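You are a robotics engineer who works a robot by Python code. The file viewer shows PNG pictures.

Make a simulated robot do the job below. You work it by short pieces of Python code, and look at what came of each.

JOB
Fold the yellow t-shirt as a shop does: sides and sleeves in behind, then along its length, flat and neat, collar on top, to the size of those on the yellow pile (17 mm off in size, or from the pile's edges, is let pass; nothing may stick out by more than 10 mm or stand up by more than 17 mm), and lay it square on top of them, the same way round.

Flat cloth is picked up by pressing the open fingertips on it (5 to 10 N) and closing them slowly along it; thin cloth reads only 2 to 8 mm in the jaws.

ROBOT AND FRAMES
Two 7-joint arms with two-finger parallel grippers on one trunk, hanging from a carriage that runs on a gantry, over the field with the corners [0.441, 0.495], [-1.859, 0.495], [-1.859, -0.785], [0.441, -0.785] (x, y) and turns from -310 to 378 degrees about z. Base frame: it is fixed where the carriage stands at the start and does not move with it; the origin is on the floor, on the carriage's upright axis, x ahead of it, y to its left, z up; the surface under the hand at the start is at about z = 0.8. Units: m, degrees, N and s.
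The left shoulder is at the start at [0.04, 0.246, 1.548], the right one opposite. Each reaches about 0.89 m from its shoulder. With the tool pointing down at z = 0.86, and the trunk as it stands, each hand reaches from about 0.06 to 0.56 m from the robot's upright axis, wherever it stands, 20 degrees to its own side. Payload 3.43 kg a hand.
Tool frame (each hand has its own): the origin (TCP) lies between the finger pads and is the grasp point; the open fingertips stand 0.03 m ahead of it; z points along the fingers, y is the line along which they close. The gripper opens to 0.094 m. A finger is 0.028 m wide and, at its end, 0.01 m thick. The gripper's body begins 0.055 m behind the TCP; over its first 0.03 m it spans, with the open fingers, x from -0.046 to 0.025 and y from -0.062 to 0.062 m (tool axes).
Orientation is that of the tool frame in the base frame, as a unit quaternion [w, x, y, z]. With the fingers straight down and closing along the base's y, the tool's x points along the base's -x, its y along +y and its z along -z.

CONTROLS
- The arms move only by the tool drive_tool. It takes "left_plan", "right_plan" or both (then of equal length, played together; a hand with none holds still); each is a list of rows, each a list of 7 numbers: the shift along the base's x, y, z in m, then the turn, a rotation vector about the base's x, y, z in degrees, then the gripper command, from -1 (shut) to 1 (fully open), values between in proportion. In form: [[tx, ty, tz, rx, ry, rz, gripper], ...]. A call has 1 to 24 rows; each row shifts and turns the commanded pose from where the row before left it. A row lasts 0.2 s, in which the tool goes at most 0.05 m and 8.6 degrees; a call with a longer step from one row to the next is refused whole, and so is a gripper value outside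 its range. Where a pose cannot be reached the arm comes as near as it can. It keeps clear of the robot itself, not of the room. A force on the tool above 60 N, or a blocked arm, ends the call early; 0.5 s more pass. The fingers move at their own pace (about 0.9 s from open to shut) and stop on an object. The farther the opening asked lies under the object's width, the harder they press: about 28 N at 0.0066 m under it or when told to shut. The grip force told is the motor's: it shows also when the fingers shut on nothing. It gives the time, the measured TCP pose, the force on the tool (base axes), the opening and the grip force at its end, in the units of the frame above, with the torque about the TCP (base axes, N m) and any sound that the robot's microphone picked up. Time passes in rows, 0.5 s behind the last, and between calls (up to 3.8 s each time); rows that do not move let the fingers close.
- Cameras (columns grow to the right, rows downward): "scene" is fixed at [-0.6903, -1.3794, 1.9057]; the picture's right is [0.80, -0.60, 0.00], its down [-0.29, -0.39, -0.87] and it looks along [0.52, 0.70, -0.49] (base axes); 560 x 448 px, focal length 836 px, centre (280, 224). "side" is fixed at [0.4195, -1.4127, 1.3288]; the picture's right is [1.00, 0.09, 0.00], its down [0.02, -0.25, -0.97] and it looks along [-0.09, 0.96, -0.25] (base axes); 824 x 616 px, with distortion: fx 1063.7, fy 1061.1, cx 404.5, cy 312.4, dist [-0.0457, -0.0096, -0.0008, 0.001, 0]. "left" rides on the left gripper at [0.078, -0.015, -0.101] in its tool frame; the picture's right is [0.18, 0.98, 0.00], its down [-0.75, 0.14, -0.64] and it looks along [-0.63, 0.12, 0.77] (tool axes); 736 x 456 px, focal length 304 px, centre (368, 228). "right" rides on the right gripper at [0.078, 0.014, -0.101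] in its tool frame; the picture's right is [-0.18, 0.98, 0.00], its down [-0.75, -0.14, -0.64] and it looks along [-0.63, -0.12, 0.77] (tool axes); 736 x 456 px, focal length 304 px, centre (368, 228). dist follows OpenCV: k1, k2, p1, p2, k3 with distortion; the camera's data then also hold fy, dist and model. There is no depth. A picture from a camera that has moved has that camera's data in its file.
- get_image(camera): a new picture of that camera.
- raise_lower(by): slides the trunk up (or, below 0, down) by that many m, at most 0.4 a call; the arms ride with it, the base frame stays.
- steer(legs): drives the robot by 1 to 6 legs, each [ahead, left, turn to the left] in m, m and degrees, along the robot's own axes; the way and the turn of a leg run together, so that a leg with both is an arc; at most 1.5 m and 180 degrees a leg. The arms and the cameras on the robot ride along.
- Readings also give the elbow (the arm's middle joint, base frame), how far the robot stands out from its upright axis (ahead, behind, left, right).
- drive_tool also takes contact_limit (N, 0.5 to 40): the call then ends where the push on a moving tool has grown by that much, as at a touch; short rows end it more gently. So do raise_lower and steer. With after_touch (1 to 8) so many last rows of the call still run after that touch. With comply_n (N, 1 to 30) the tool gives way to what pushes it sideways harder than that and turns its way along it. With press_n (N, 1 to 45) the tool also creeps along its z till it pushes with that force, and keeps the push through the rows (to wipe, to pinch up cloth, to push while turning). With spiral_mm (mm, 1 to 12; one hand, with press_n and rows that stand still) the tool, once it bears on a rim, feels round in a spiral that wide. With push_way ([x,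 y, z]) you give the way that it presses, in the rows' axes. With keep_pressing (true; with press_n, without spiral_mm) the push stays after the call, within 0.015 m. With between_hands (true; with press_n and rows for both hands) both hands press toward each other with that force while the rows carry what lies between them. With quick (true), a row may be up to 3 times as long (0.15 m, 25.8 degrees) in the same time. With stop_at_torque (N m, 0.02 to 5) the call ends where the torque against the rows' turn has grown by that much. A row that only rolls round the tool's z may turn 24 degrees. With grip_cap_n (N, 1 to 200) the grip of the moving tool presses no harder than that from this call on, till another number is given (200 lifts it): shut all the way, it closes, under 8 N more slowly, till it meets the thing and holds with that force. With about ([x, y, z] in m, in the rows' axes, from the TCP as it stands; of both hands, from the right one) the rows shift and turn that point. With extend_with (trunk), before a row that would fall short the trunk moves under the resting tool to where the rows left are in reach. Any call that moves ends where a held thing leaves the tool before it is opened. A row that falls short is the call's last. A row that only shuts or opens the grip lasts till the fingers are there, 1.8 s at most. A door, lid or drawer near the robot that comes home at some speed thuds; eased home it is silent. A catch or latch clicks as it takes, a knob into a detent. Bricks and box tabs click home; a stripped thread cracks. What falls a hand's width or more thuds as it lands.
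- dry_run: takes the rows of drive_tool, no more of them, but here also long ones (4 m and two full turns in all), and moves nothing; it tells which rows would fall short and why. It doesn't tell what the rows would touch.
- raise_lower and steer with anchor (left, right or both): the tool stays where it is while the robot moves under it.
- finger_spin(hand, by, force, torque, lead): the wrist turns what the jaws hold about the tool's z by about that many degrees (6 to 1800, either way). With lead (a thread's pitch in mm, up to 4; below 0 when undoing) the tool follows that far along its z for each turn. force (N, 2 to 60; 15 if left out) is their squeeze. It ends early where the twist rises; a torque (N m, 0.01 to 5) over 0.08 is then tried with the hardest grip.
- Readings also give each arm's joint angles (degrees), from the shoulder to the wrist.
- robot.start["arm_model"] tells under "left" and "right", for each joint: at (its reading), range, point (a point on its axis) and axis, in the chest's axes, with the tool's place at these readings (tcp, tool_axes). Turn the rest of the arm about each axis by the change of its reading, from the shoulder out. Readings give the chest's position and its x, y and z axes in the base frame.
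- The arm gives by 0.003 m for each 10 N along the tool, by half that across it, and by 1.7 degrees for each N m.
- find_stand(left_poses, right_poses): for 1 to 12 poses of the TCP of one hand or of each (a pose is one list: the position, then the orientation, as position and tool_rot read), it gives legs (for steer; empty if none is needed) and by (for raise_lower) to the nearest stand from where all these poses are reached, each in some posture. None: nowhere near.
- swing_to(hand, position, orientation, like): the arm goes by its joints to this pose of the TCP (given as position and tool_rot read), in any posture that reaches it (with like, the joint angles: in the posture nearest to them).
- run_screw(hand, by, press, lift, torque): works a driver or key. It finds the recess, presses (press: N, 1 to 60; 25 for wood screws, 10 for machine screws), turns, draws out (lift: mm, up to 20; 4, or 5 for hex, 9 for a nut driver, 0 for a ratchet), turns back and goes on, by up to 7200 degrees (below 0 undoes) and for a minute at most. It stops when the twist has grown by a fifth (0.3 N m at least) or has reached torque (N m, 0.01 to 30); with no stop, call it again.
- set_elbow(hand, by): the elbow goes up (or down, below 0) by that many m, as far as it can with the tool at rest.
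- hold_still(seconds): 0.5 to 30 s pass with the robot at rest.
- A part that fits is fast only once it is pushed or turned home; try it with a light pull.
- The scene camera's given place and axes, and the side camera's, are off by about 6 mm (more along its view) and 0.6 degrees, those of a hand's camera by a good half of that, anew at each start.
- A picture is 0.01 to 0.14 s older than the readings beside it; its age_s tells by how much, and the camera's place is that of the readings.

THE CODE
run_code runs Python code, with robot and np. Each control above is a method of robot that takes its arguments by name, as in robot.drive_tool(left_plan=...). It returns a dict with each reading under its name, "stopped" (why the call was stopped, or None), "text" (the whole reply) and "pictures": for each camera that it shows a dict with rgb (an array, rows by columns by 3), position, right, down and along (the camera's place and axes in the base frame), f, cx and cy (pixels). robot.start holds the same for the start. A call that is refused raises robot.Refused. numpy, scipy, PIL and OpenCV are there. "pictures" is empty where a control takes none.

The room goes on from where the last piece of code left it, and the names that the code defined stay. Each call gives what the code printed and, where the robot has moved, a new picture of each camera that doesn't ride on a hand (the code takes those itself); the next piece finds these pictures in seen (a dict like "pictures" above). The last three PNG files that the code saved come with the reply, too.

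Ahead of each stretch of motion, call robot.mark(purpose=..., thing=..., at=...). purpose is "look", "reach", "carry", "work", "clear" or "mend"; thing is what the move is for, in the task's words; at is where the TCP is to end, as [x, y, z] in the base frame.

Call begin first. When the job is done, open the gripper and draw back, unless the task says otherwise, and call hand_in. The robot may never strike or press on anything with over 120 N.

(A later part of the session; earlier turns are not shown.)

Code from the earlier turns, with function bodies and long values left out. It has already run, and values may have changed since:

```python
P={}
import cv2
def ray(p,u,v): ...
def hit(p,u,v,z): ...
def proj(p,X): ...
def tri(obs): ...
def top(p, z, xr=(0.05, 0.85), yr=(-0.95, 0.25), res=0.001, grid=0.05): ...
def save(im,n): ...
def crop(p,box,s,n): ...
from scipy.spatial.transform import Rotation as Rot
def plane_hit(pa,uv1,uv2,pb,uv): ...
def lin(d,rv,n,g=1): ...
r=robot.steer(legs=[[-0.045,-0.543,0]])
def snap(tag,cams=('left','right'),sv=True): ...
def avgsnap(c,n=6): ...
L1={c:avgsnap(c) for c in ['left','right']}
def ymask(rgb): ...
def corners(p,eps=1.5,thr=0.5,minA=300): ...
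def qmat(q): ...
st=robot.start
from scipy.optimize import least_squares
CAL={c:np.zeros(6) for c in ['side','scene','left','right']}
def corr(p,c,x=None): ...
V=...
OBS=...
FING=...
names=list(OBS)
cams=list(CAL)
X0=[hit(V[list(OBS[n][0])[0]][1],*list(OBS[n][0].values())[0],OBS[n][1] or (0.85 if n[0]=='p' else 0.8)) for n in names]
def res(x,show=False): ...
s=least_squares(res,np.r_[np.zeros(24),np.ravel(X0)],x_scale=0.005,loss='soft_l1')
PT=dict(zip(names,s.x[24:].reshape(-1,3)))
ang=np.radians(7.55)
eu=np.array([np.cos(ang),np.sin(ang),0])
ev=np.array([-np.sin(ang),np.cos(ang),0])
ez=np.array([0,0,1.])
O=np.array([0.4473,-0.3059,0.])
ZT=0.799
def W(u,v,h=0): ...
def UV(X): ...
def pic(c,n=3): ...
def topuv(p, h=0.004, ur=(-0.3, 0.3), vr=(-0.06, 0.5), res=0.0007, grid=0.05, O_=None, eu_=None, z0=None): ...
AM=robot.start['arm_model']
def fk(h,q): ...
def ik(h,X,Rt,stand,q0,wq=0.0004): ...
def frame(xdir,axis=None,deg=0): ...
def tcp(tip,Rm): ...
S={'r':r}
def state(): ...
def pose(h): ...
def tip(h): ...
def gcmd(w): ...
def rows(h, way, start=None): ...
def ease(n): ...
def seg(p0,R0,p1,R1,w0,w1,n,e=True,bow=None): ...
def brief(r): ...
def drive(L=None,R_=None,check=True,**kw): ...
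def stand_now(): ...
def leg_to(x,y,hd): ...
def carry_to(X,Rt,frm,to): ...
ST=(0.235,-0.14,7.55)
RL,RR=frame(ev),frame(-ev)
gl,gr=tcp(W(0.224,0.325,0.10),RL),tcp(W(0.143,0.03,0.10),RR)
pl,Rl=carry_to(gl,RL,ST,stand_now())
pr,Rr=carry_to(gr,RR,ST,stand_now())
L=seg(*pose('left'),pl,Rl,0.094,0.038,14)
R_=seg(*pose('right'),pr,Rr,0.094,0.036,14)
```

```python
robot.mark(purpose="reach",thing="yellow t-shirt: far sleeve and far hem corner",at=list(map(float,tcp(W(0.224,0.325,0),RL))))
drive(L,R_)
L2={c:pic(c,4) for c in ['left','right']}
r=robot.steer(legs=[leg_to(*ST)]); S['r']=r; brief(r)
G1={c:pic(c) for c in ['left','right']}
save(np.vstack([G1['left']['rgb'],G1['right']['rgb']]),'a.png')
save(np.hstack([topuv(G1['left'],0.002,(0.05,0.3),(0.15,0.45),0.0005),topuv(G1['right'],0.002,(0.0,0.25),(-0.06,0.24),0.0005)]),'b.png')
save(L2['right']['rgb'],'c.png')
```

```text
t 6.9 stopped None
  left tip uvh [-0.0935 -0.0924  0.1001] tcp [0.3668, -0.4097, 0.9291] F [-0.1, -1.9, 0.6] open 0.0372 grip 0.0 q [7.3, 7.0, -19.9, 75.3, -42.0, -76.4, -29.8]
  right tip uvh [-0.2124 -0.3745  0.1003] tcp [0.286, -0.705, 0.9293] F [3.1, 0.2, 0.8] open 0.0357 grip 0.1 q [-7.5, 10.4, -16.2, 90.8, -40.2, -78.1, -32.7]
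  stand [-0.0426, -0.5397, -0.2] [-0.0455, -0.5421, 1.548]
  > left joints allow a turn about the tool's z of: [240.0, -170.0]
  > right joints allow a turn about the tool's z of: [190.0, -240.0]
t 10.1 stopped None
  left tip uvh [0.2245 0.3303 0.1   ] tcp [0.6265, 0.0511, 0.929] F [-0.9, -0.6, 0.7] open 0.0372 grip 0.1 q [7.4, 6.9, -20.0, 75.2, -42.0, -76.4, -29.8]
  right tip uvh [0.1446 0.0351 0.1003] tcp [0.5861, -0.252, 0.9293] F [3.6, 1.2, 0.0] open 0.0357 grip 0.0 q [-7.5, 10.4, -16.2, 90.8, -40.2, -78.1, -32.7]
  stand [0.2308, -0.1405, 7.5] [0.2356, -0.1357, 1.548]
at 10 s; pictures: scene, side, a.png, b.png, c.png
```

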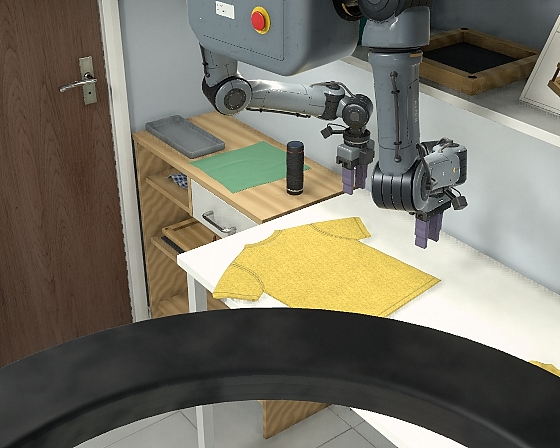

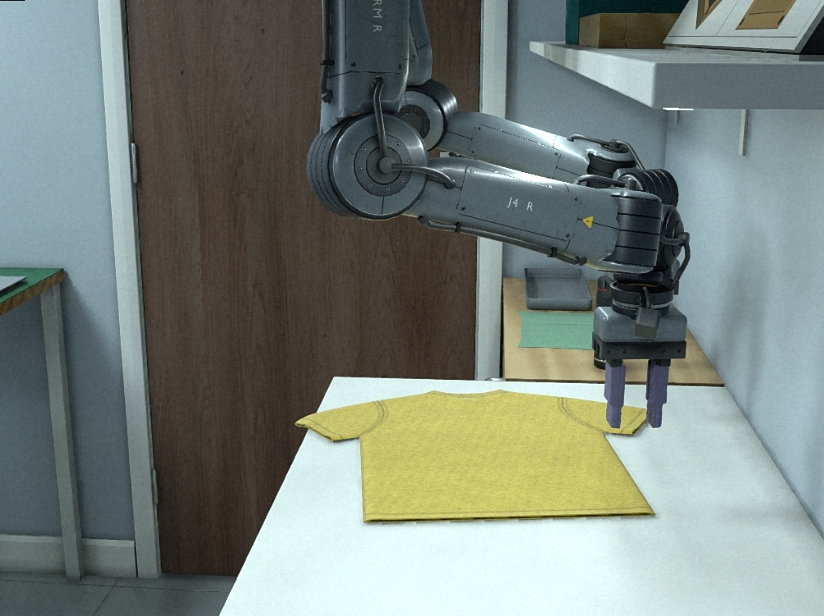

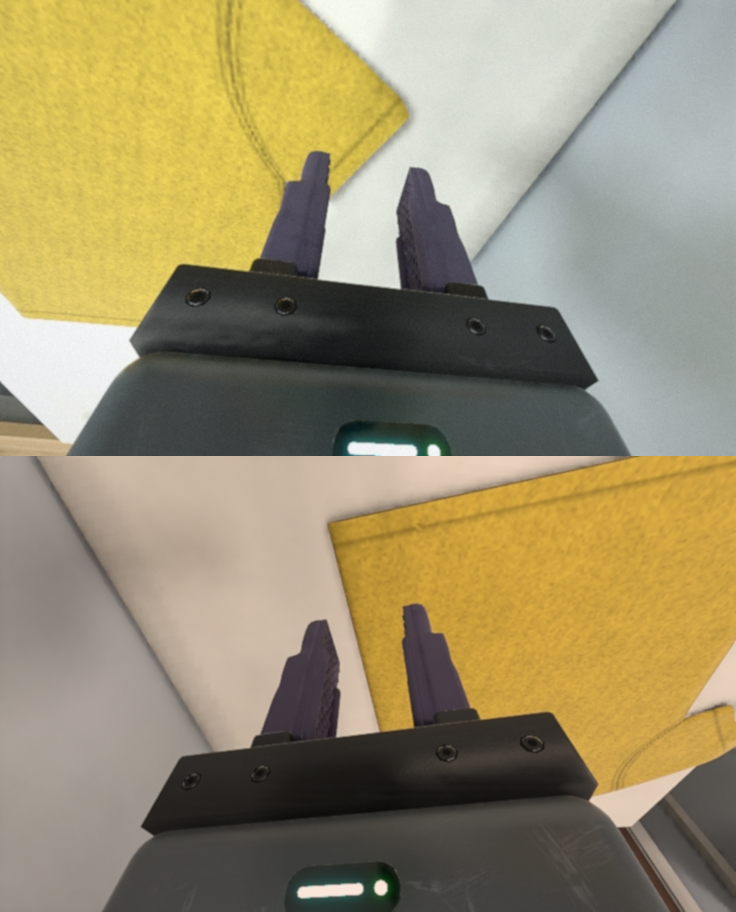

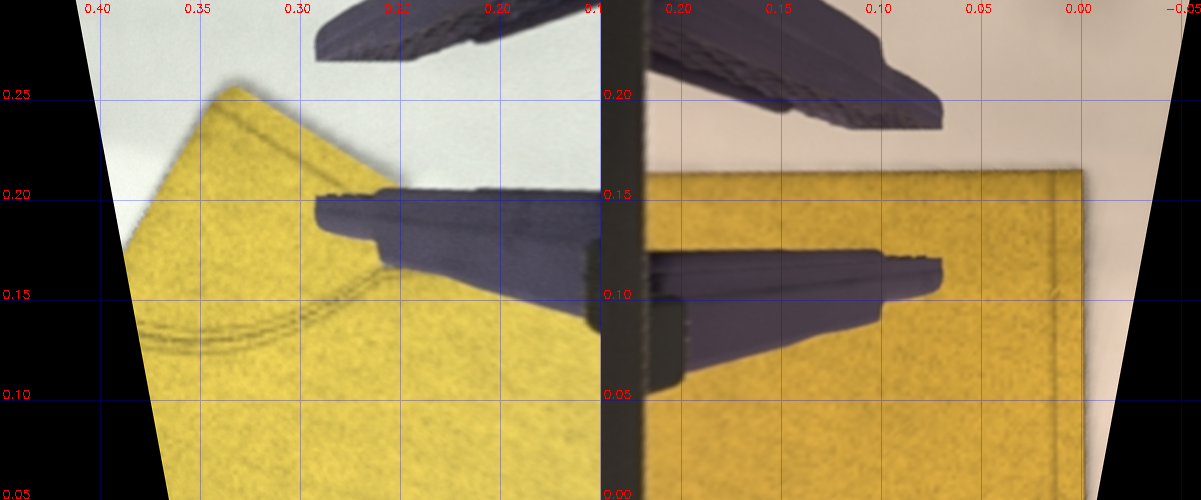

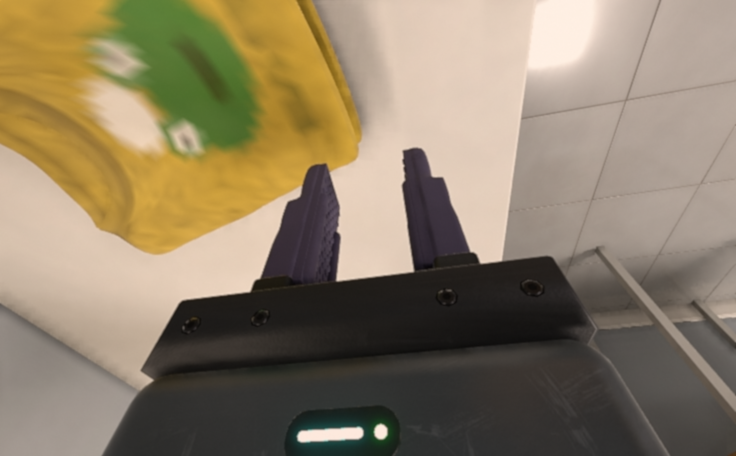

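```python
def pinch_way(h,dirn,w0,wend=0.005,npress=5,step=0.005):
    # still rows to press, then close slowly; the hand shifts along dirn so that the inner finger stays put
    p,Rm=pose(h); way=[(p,Rm,w0)]*npress
    ws=list(np.arange(w0-step,0.0125,-step))+[0,0,0,0]
    prev=[w0]+ws[:-1]; wp=w0
    for w,pw in zip(ws,prev):
        wp=max(pw,wp-step*1.3,wend) if pw==0 else pw
        way.append((p+np.array(dirn)*(w0-wp)/2,Rm,w))
    return way
def pad(a,b):
    n=max(len(a),len(b)); return [a[0]]*(n-len(a))+a,[b[0]]*(n-len(b))+b
L=seg(*pose('left'),tcp(W(0.225,0.325,0.009),RL),RL,0.038,0.038,5)
R_=seg(*pose('right'),tcp(W(0.141,0.03,0.009),RR),RR,0.036,0.036,5)
drive(L,R_)
L,R_=pad(pinch_way('left',-eu,0.038),pinch_way('right',-eu,0.036))
print(np.array(rows('left',L)))
drive(L,R_,check=False,press_n=8)
G2={c:pic(c) for c in ['left','right','side']}
save(np.vstack([G2['left']['rgb'],G2['right']['rgb']]),'a.png')
crop(G2['side'],(480,340,740,560),4,'b.png')
```

```text
t 11.5 stopped None
  left tip uvh [0.2255 0.3244 0.0093] tcp [0.6282, 0.0454, 0.8383] F [-0.3, -0.9, 1.0] open 0.0372 grip 0.1 q [15.7, 6.8, -33.8, 51.5, -27.5, -57.9, -34.6]
  right tip uvh [0.1415 0.0298 0.0087] tcp [0.5837, -0.2576, 0.8377] F [1.5, -0.2, 0.7] open 0.0357 grip 0.1 q [0.1, 14.8, -30.3, 71.0, -26.9, -61.0, -34.8]
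  stand [0.231, -0.1403, 7.5] [0.2358, -0.1355, 1.548]
  > left joints allow a turn about the tool's z of: [240.0, -110.0]
  > right joints allow a turn about the tool's z of: [130.0, -240.0]
[[ 0.      0.      0.      0.      0.      0.     -0.1915]
 [ 0.      0.      0.      0.      0.      0.     -0.1915]
 [ 0.      0.      0.      0.      0.      0.     -0.1915]
 [ 0.      0.      0.      0.      0.      0.     -0.1915]
 [ 0.      0.      0.      0.      0.      0.     -0.1915]
 [ 0.      0.      0.      0.      0.      0.     -0.2979]
 [-0.0025 -0.0003  0.      0.      0.      0.     -0.4043]
 [-0.0025 -0.0003  0.      0.      0.      0.     -0.5106]
 [-0.0025 -0.0003  0.      0.      0.      0.     -0.617 ]
 [-0.0025 -0.0003  0.      0.      0.      0.     -0.7234]
 [-0.0025 -0.0003  0.      0.      0.      0.     -1.    ]
 [-0.0032 -0.0004  0.      0.      0.      0.     -1.    ]
 [-0.0007 -0.0001  0.      0.      0.      0.     -1.    ]
 [ 0.      0.      0.      0.      0.      0.     -1.    ]]
t 14.9 stopped None
  left tip uvh [0.2122 0.3249 0.0032] tcp [0.6149, 0.044, 0.8322] F [-0.4, -0.6, 12.5] open 0.0039 grip 27.6 q [13.9, 7.6, -35.0, 53.0, -26.7, -57.5, -34.1]
  right tip uvh [0.1288 0.031  0.0036] tcp [0.5708, -0.2582, 0.8326] F [3.6, 1.7, 8.0] open 0.006 grip 3.5 q [-1.4, 15.8, -32.0, 72.0, -25.2, -59.8, -34.5]
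  stand [0.231, -0.1403, 7.5] [0.2363, -0.1354, 1.5481]
  > left joints allow a turn about the tool's z of: [240.0, -110.0]
  > right joints allow a turn about the tool's z of: [130.0, -240.0]
at 15 s; pictures: scene, side, a.png, b.png
```

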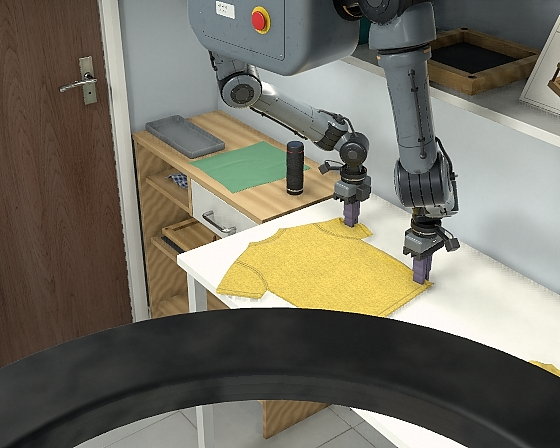

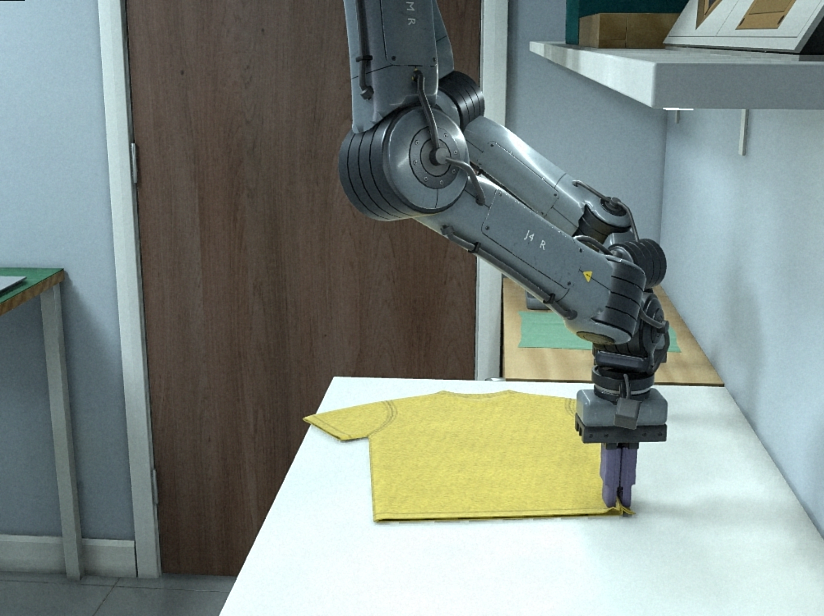

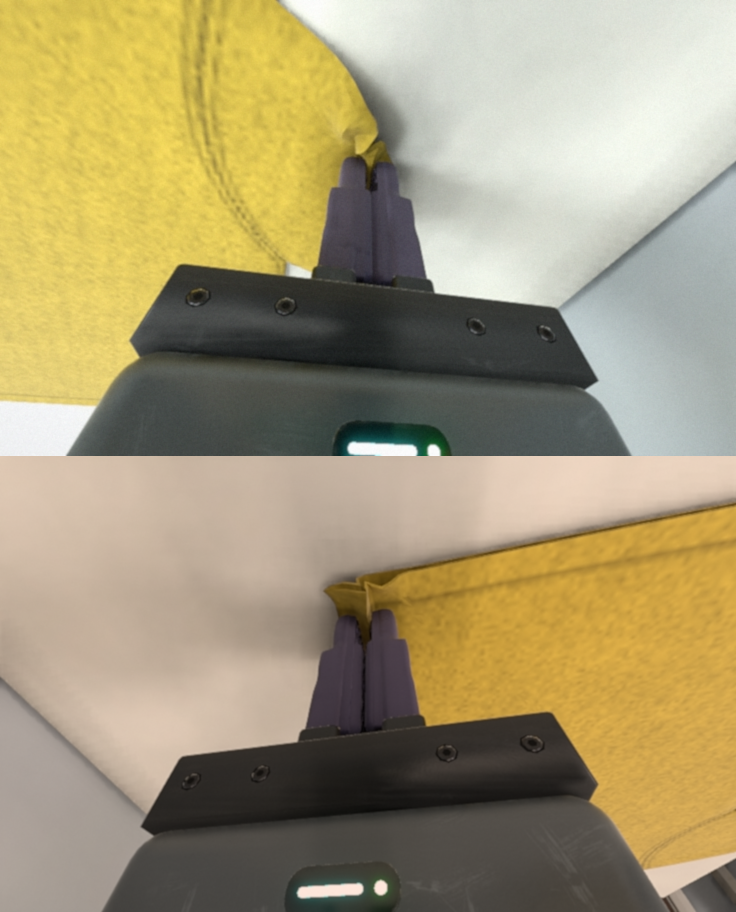

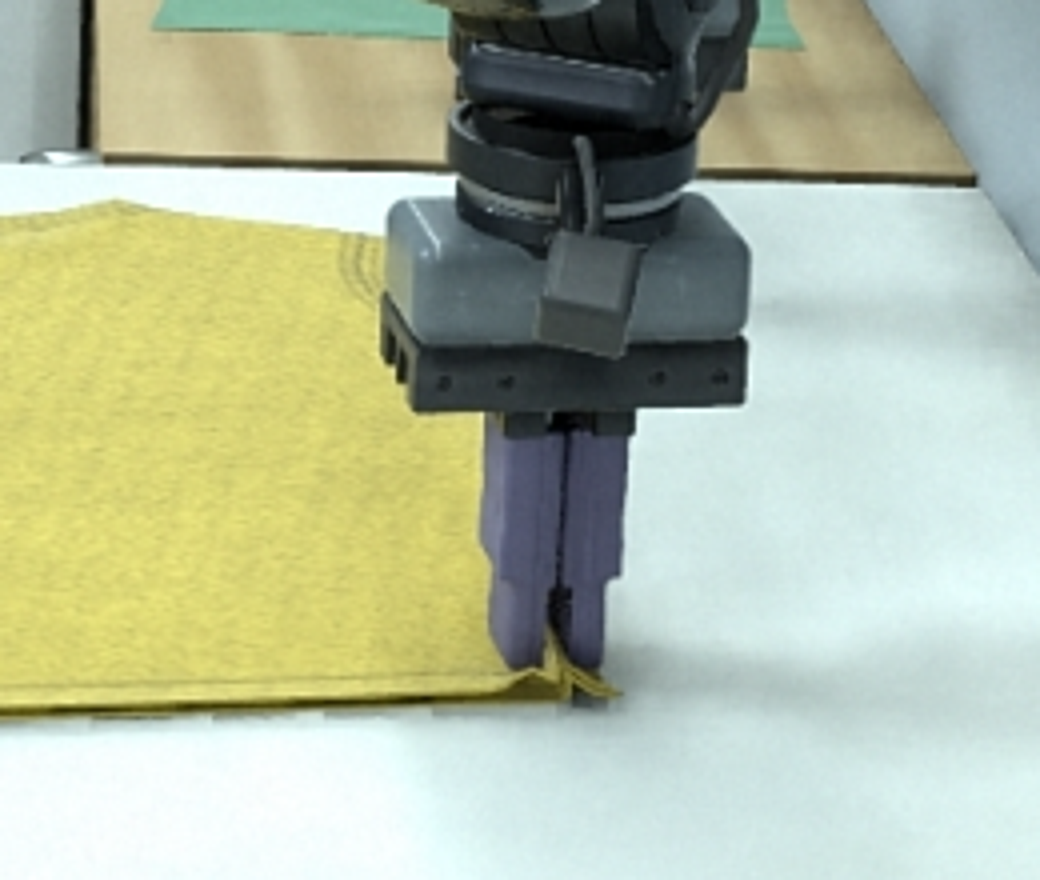

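```python
r=robot.get_image(camera='side'); print({k:v for k,v in r.items() if k not in('pictures',)})
save(topuv(G2['side']),'a.png')
crop(G2['left'],(280,60,460,220),5,'b.png'); crop(G2['right'],(280,80,460,220),5,'c.png')
```

```text
{'stopped': None, 'text': 'taken', 'taken': ''}
at 15 s; pictures: a.png, b.png, c.png
```

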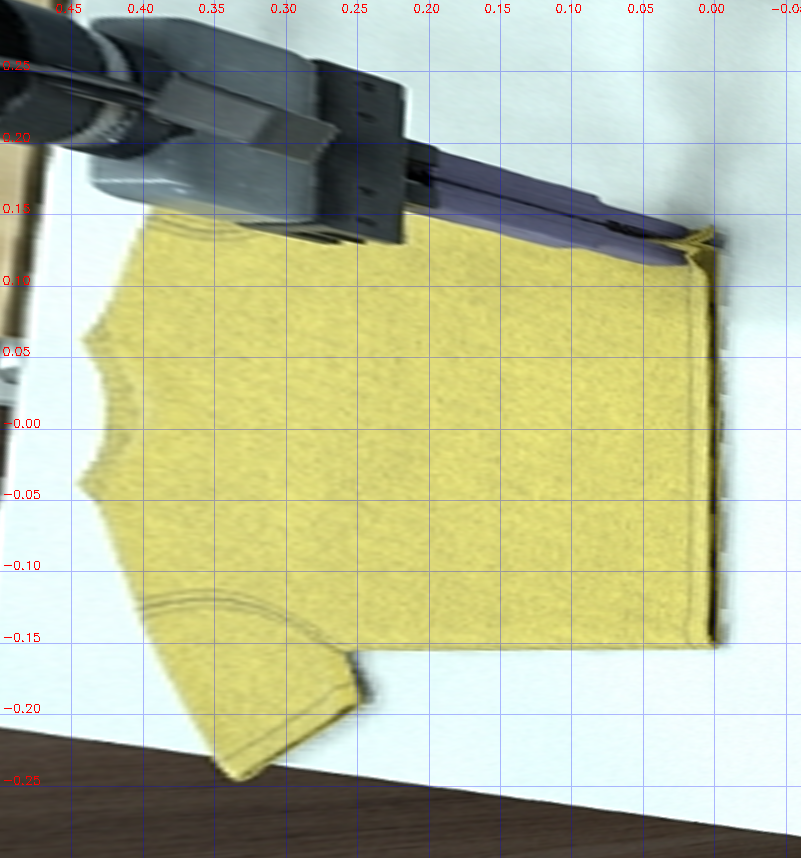

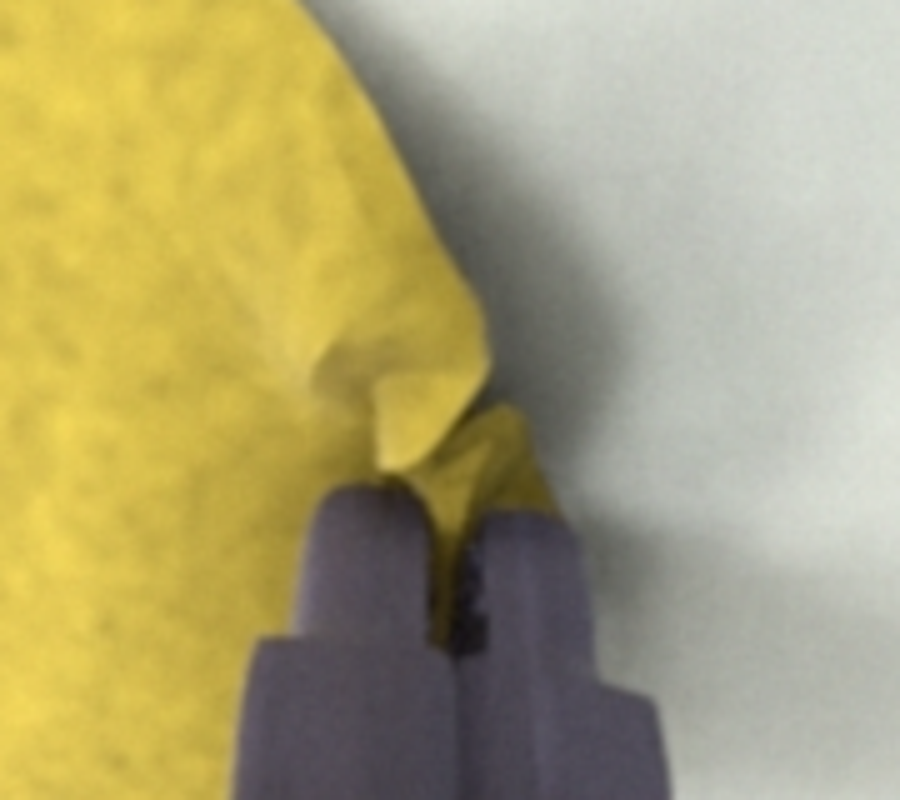

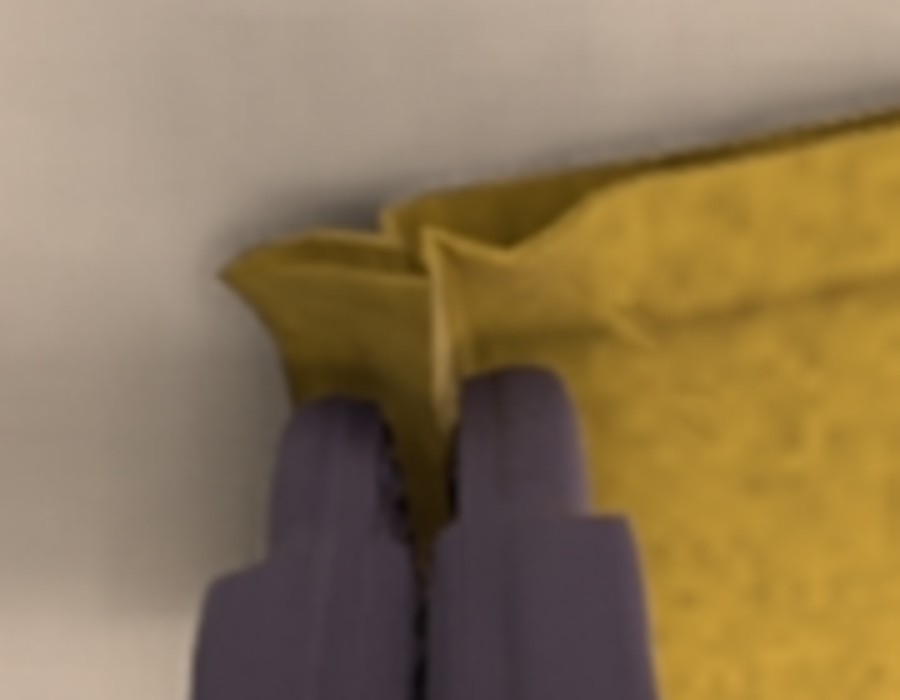

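```python
def arc_way(h,R0,u1,v1,h1,H,tilt,n=14,t0=0.25,axis=None,w=0):
    u0,v0,h0=UV(tip(h)); way=[]
    for s in ease(n):
        a=np.pi*s; c=(1-np.cos(a))/2
        X=W(u0+(u1-u0)*c,v0+(v1-v0)*c,h0+(h1-h0)*c+H*np.sin(a))
        k=np.clip((s-t0)/(1-t0),0,1); k=0.6*k+0.4*(1-np.cos(np.pi*k))/2
        Rm=Rot.from_rotvec((ev if axis is None else axis)*np.radians(tilt*k)).as_matrix()@R0
        way.append((tcp(X,Rm),Rm,w))
    return way
L=arc_way('left',RL,0.003,0.325,0.024,0.075,-48,n=16)
R_=arc_way('right',RR,0.080,0.031,0.022,0.020,-48,n=16)
print(np.abs(np.array(rows('left',L))).max(0))
robot.mark(purpose="work",thing="yellow t-shirt: fold far side and sleeve in",at=list(map(float,L[-1][0])))
drive(L,R_)
G3={c:pic(c) for c in ['left','right','side','scene']}
save(np.vstack([G3['left']['rgb'],G3['right']['rgb']]),'a.png')
crop(G3['side'],(290,340,690,560),4,'b.png')
```

```text
[0.0288 0.0038 0.0137 0.8052 6.0753 0.0081 1.    ]
t 18.7 stopped None
  left tip uvh [0.0001 0.325  0.0203] tcp [0.3826, 0.0134, 0.8394] F [-0.1, -1.1, 0.1] open 0.0036 grip 28.0 q [-3.4, 19.3, -100.2, 62.7, 67.8, -29.5, -34.4]
  right tip uvh [0.0772 0.0303 0.0195] tcp [0.4978, -0.2687, 0.8386] F [0.9, 1.7, -0.4] open 0.0036 grip 27.9 q [-10.7, 23.2, -70.5, 69.7, 50.1, -16.7, -45.9]
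  stand [0.231, -0.1402, 7.5] [0.2358, -0.1354, 1.5479]
  > left joints allow a turn about the tool's z of: [160.0, -260.0]
  > right joints allow a turn about the tool's z of: [230.0, -170.0]
at 19 s; pictures: scene, side, a.png, b.png
```

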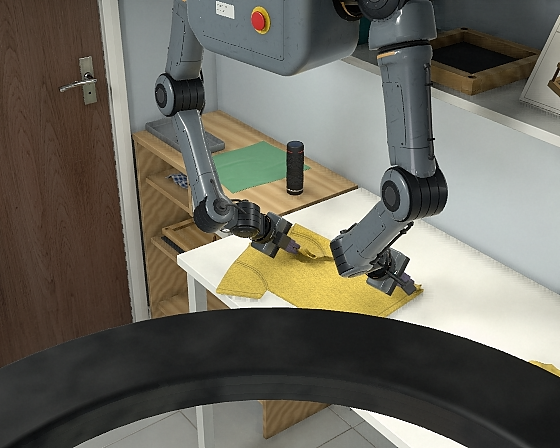

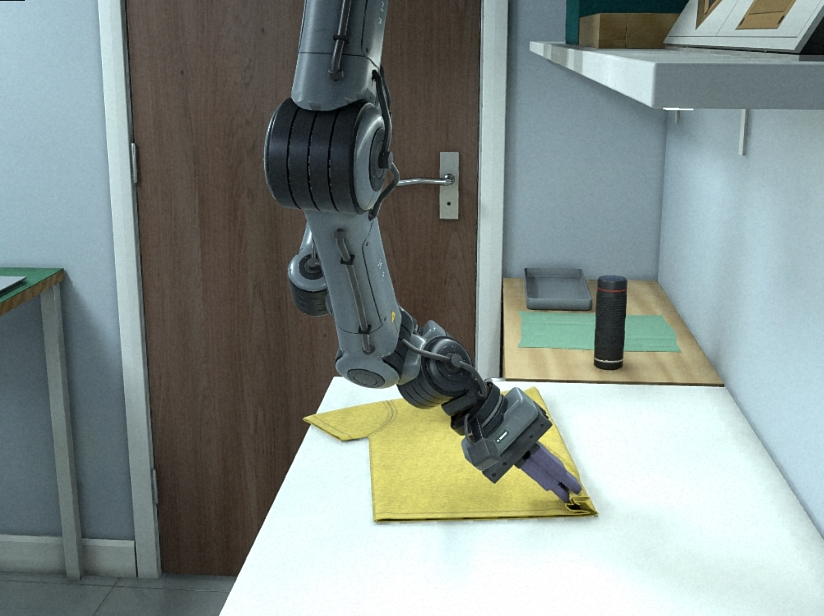

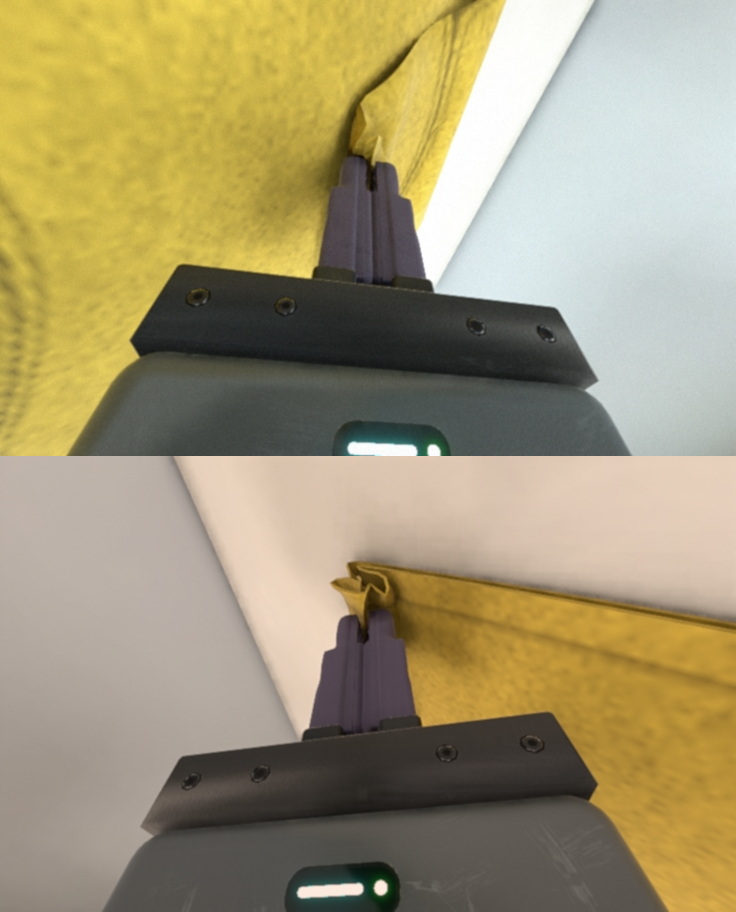

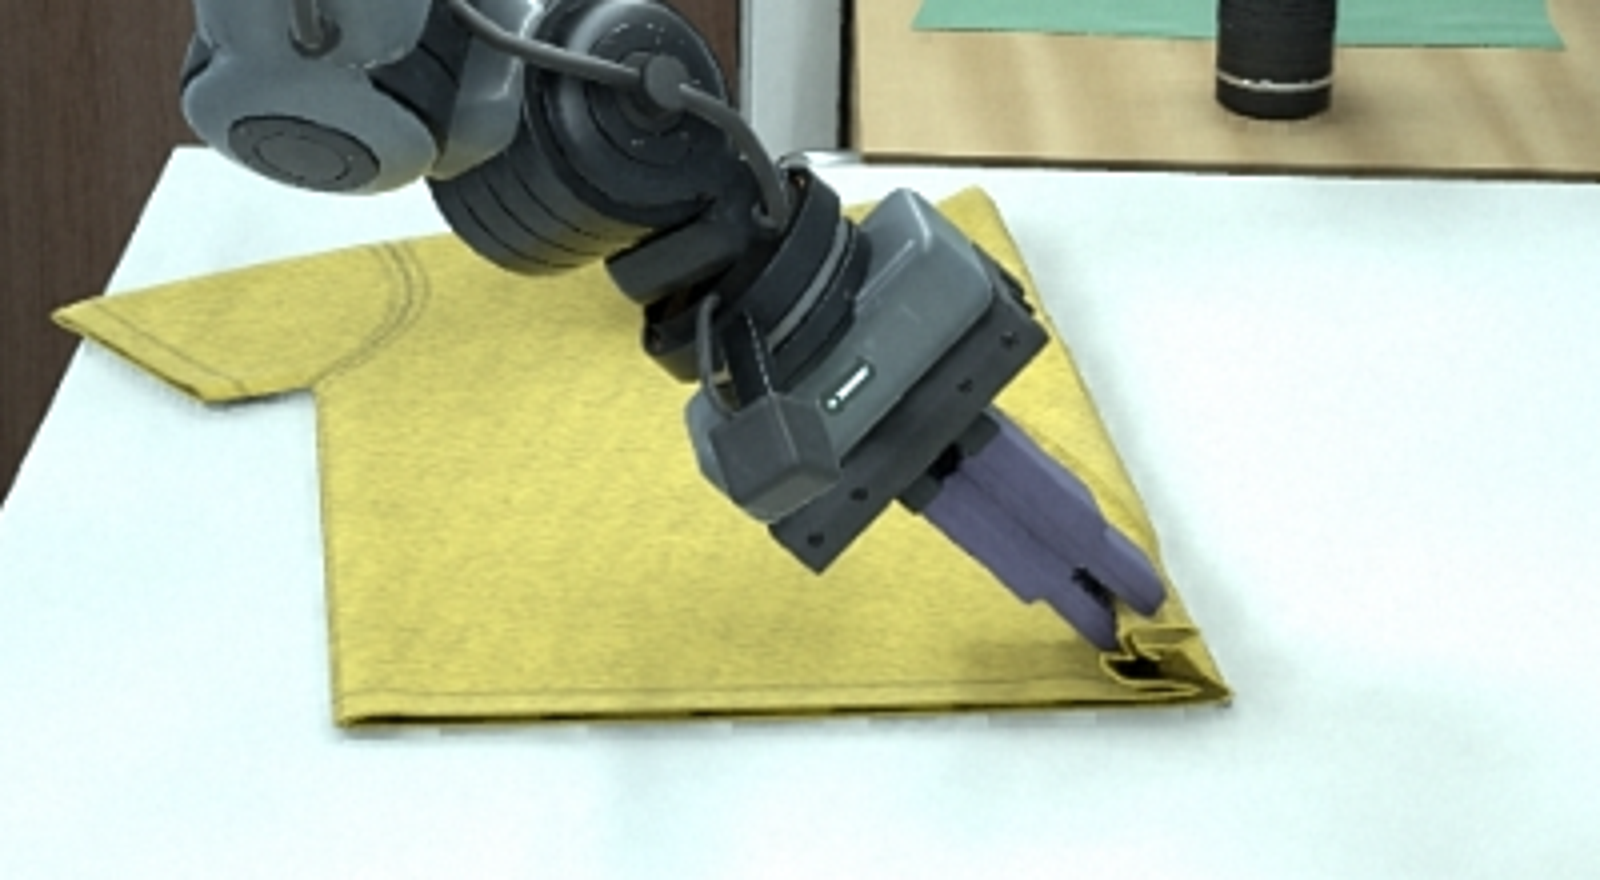

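```python
save(np.hstack([topuv(G3['side'],0.006,(-0.27,0.2)),topuv(G3['scene'],0.006,(-0.27,0.2))]),'a.png')
save(topuv(G3['left'],0.008,(-0.1,0.2),(0.1,0.48),0.0005),'b.png')
crop(G3['right'],(280,80,460,220),5,'c.png')
print(UV(hit(G3['side'],597.5,514,ZT+0.004)),UV(hit(G3['side'],374,520.5,ZT+0.004)),UV(hit(G3['side'],535,387,ZT+0.014)))
```

```text
[0.0995 0.0019 0.004 ] [-0.1531  0.0001  0.004 ] [0.0993 0.4218 0.014 ]
at 19 s; pictures: a.png, b.png, c.png
```

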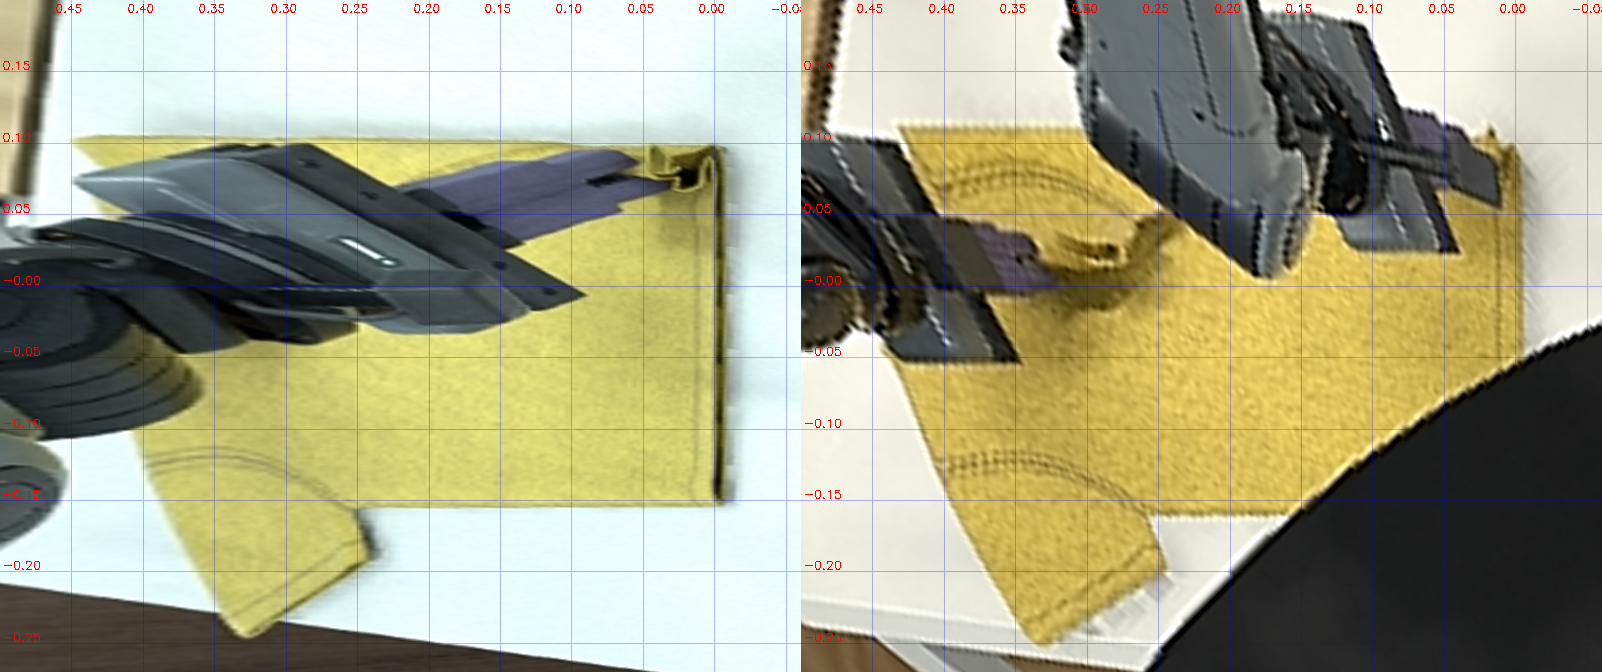

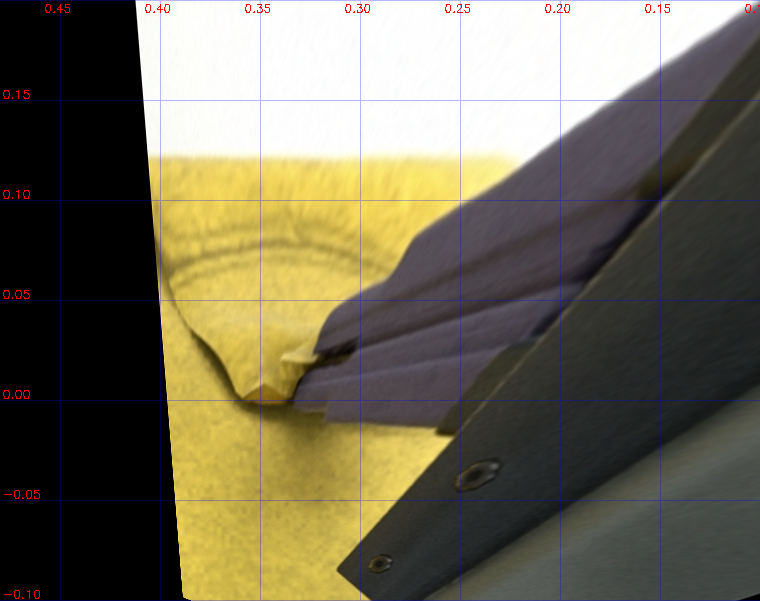

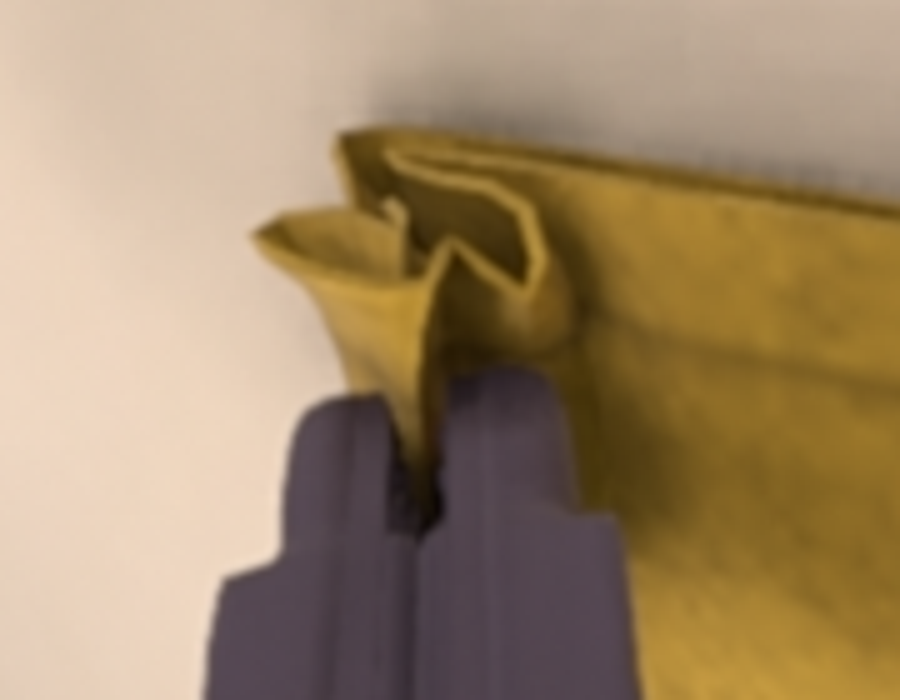

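```python
def release_way(h,dirn,goal,Rg,wg,sweep=0.05,n=10,bow=0.0,w=0.022,rise=0.006):
    p,Rm=pose(h); d=np.array(dirn); way=[(p+ez*rise*0.3,Rm,w*0.7),(p+ez*rise*0.7,Rm,w),(p+ez*rise+d*0.003,Rm,w)]
    for s in (0.22,0.45,0.72,1): way.append((p+ez*(rise+0.004*s*s)+d*sweep*s,Rm,w))
    way+=seg(way[-1][0],Rm,goal,Rg,w,wg,n,bow=ez*bow)
    return way
L=release_way('left',-eu,tcp(W(-0.208,0.315,0.085),RL),RL,0.034,sweep=0.065,n=9,bow=0.015)
R_=release_way('right',-eu,tcp(W(-0.131,0.03,0.085),RR),RR,0.034,sweep=0.055,n=9,bow=0.015)
robot.mark(purpose="clear",thing="yellow t-shirt: far side",at=list(map(float,L[-1][0])))
drive(L,R_)
G4={c:pic(c) for c in ['left','right','side','scene']}
save(np.vstack([G4['left']['rgb'],G4['right']['rgb']]),'a.png')
crop(G4['side'],(290,340,690,560),4,'b.png')
save(np.hstack([topuv(G4['side'],0.006,(-0.27,0.2)),topuv(G4['scene'],0.006,(-0.27,0.2))]),'c.png')
```

```text
t 22.6 stopped None
  left tip uvh [-0.2082  0.315   0.0848] tcp [0.1995, -0.0211, 0.9138] F [-1.7, 0.6, -0.2] open 0.0345 grip 0.0 q [-15.3, 37.6, -87.5, 105.8, 32.9, -64.0, -32.2]
  right tip uvh [-0.1315  0.0299  0.0843] tcp [0.3131, -0.2935, 0.9133] F [2.8, 1.3, 0.7] open 0.0348 grip 0.1 q [-29.0, 39.4, -54.8, 110.1, 9.4, -62.5, -34.3]
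  stand [0.231, -0.1403, 7.5] [0.2358, -0.1354, 1.5483]
  > left joints allow a turn about the tool's z of: [260.0, -220.0]
  > right joints allow a turn about the tool's z of: [150.0, -240.0]
at 23 s; pictures: scene, side, a.png, b.png, c.png
```

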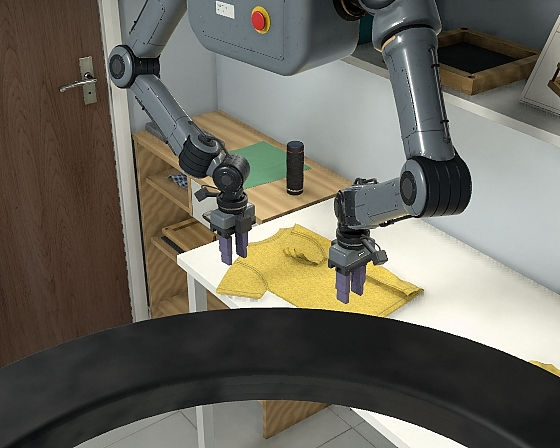

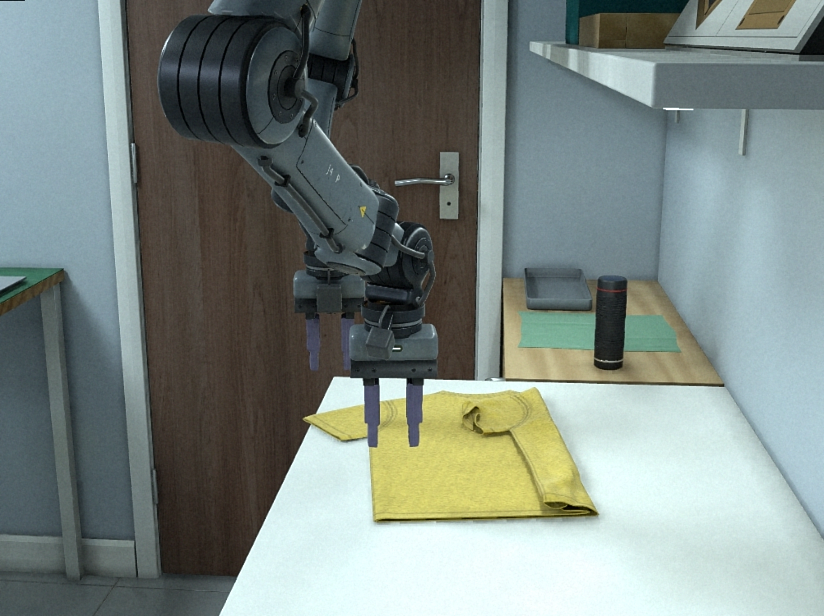

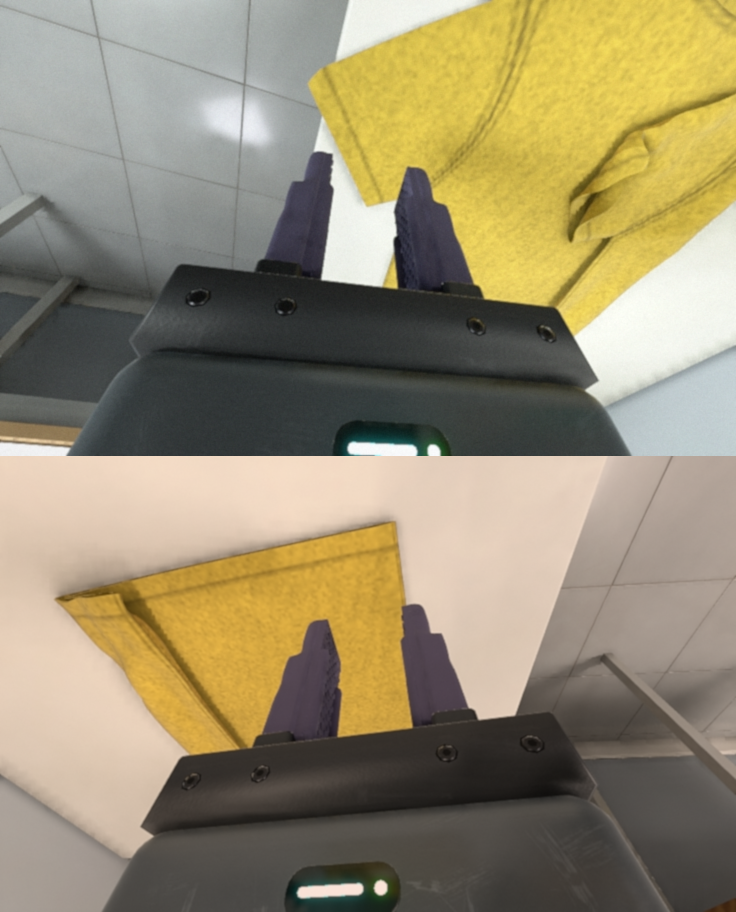

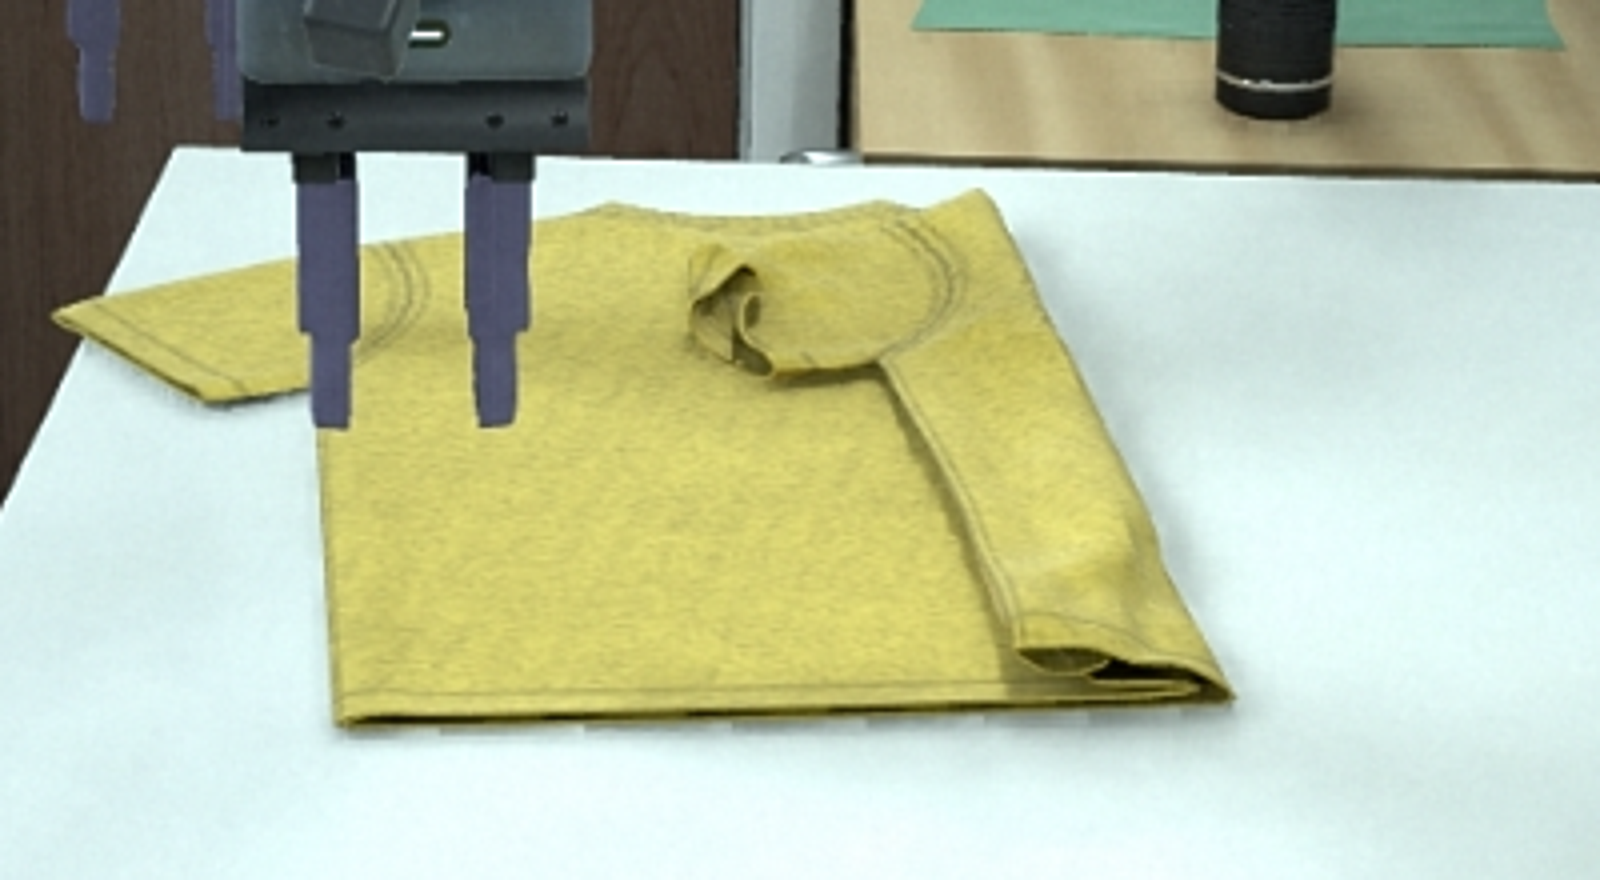

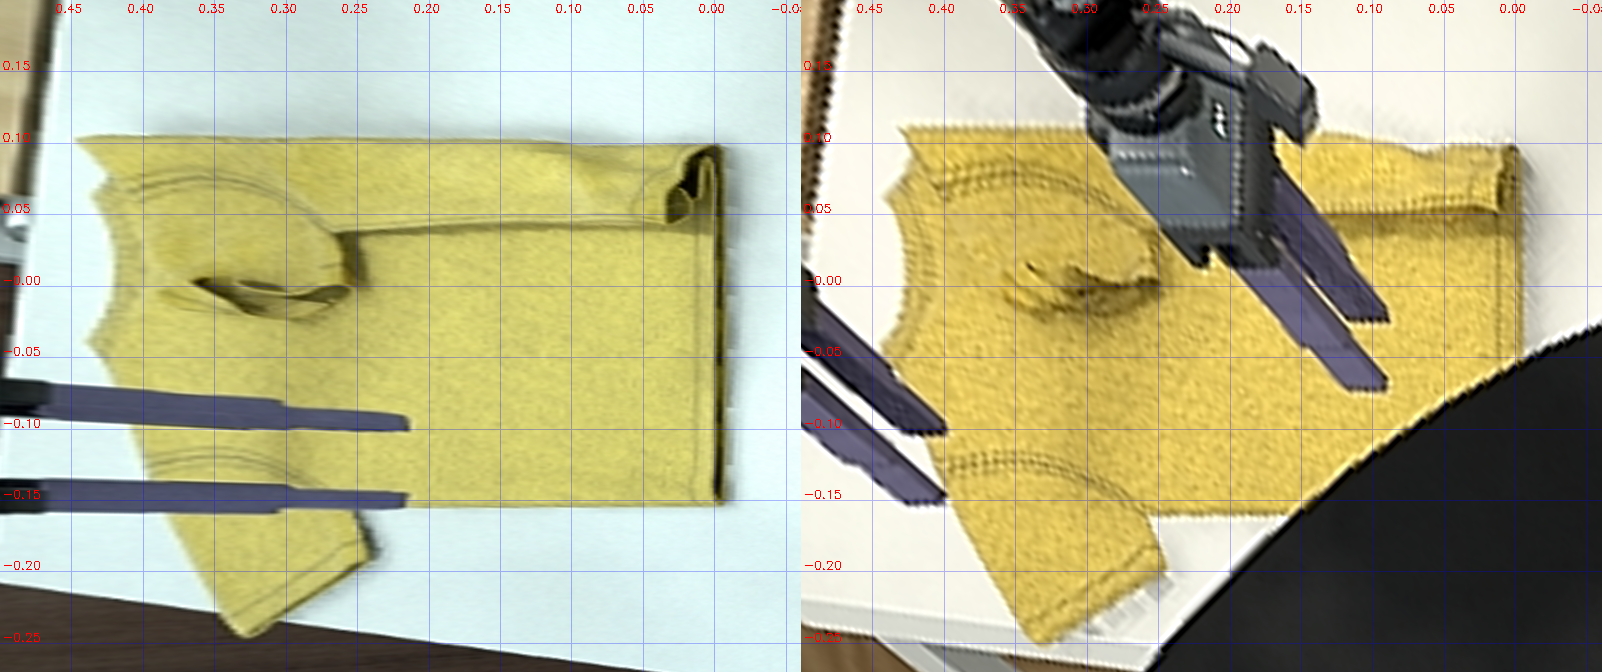

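```python
crop(G4['left'],(530,70,736,290),5,'a.png')
crop(G4['side'],(440,375,560,455),10,'b.png')
crop(G4['scene'],(265,215,345,280),12,'c.png')
```

```text
at 23 s; pictures: a.png, b.png, c.png
```

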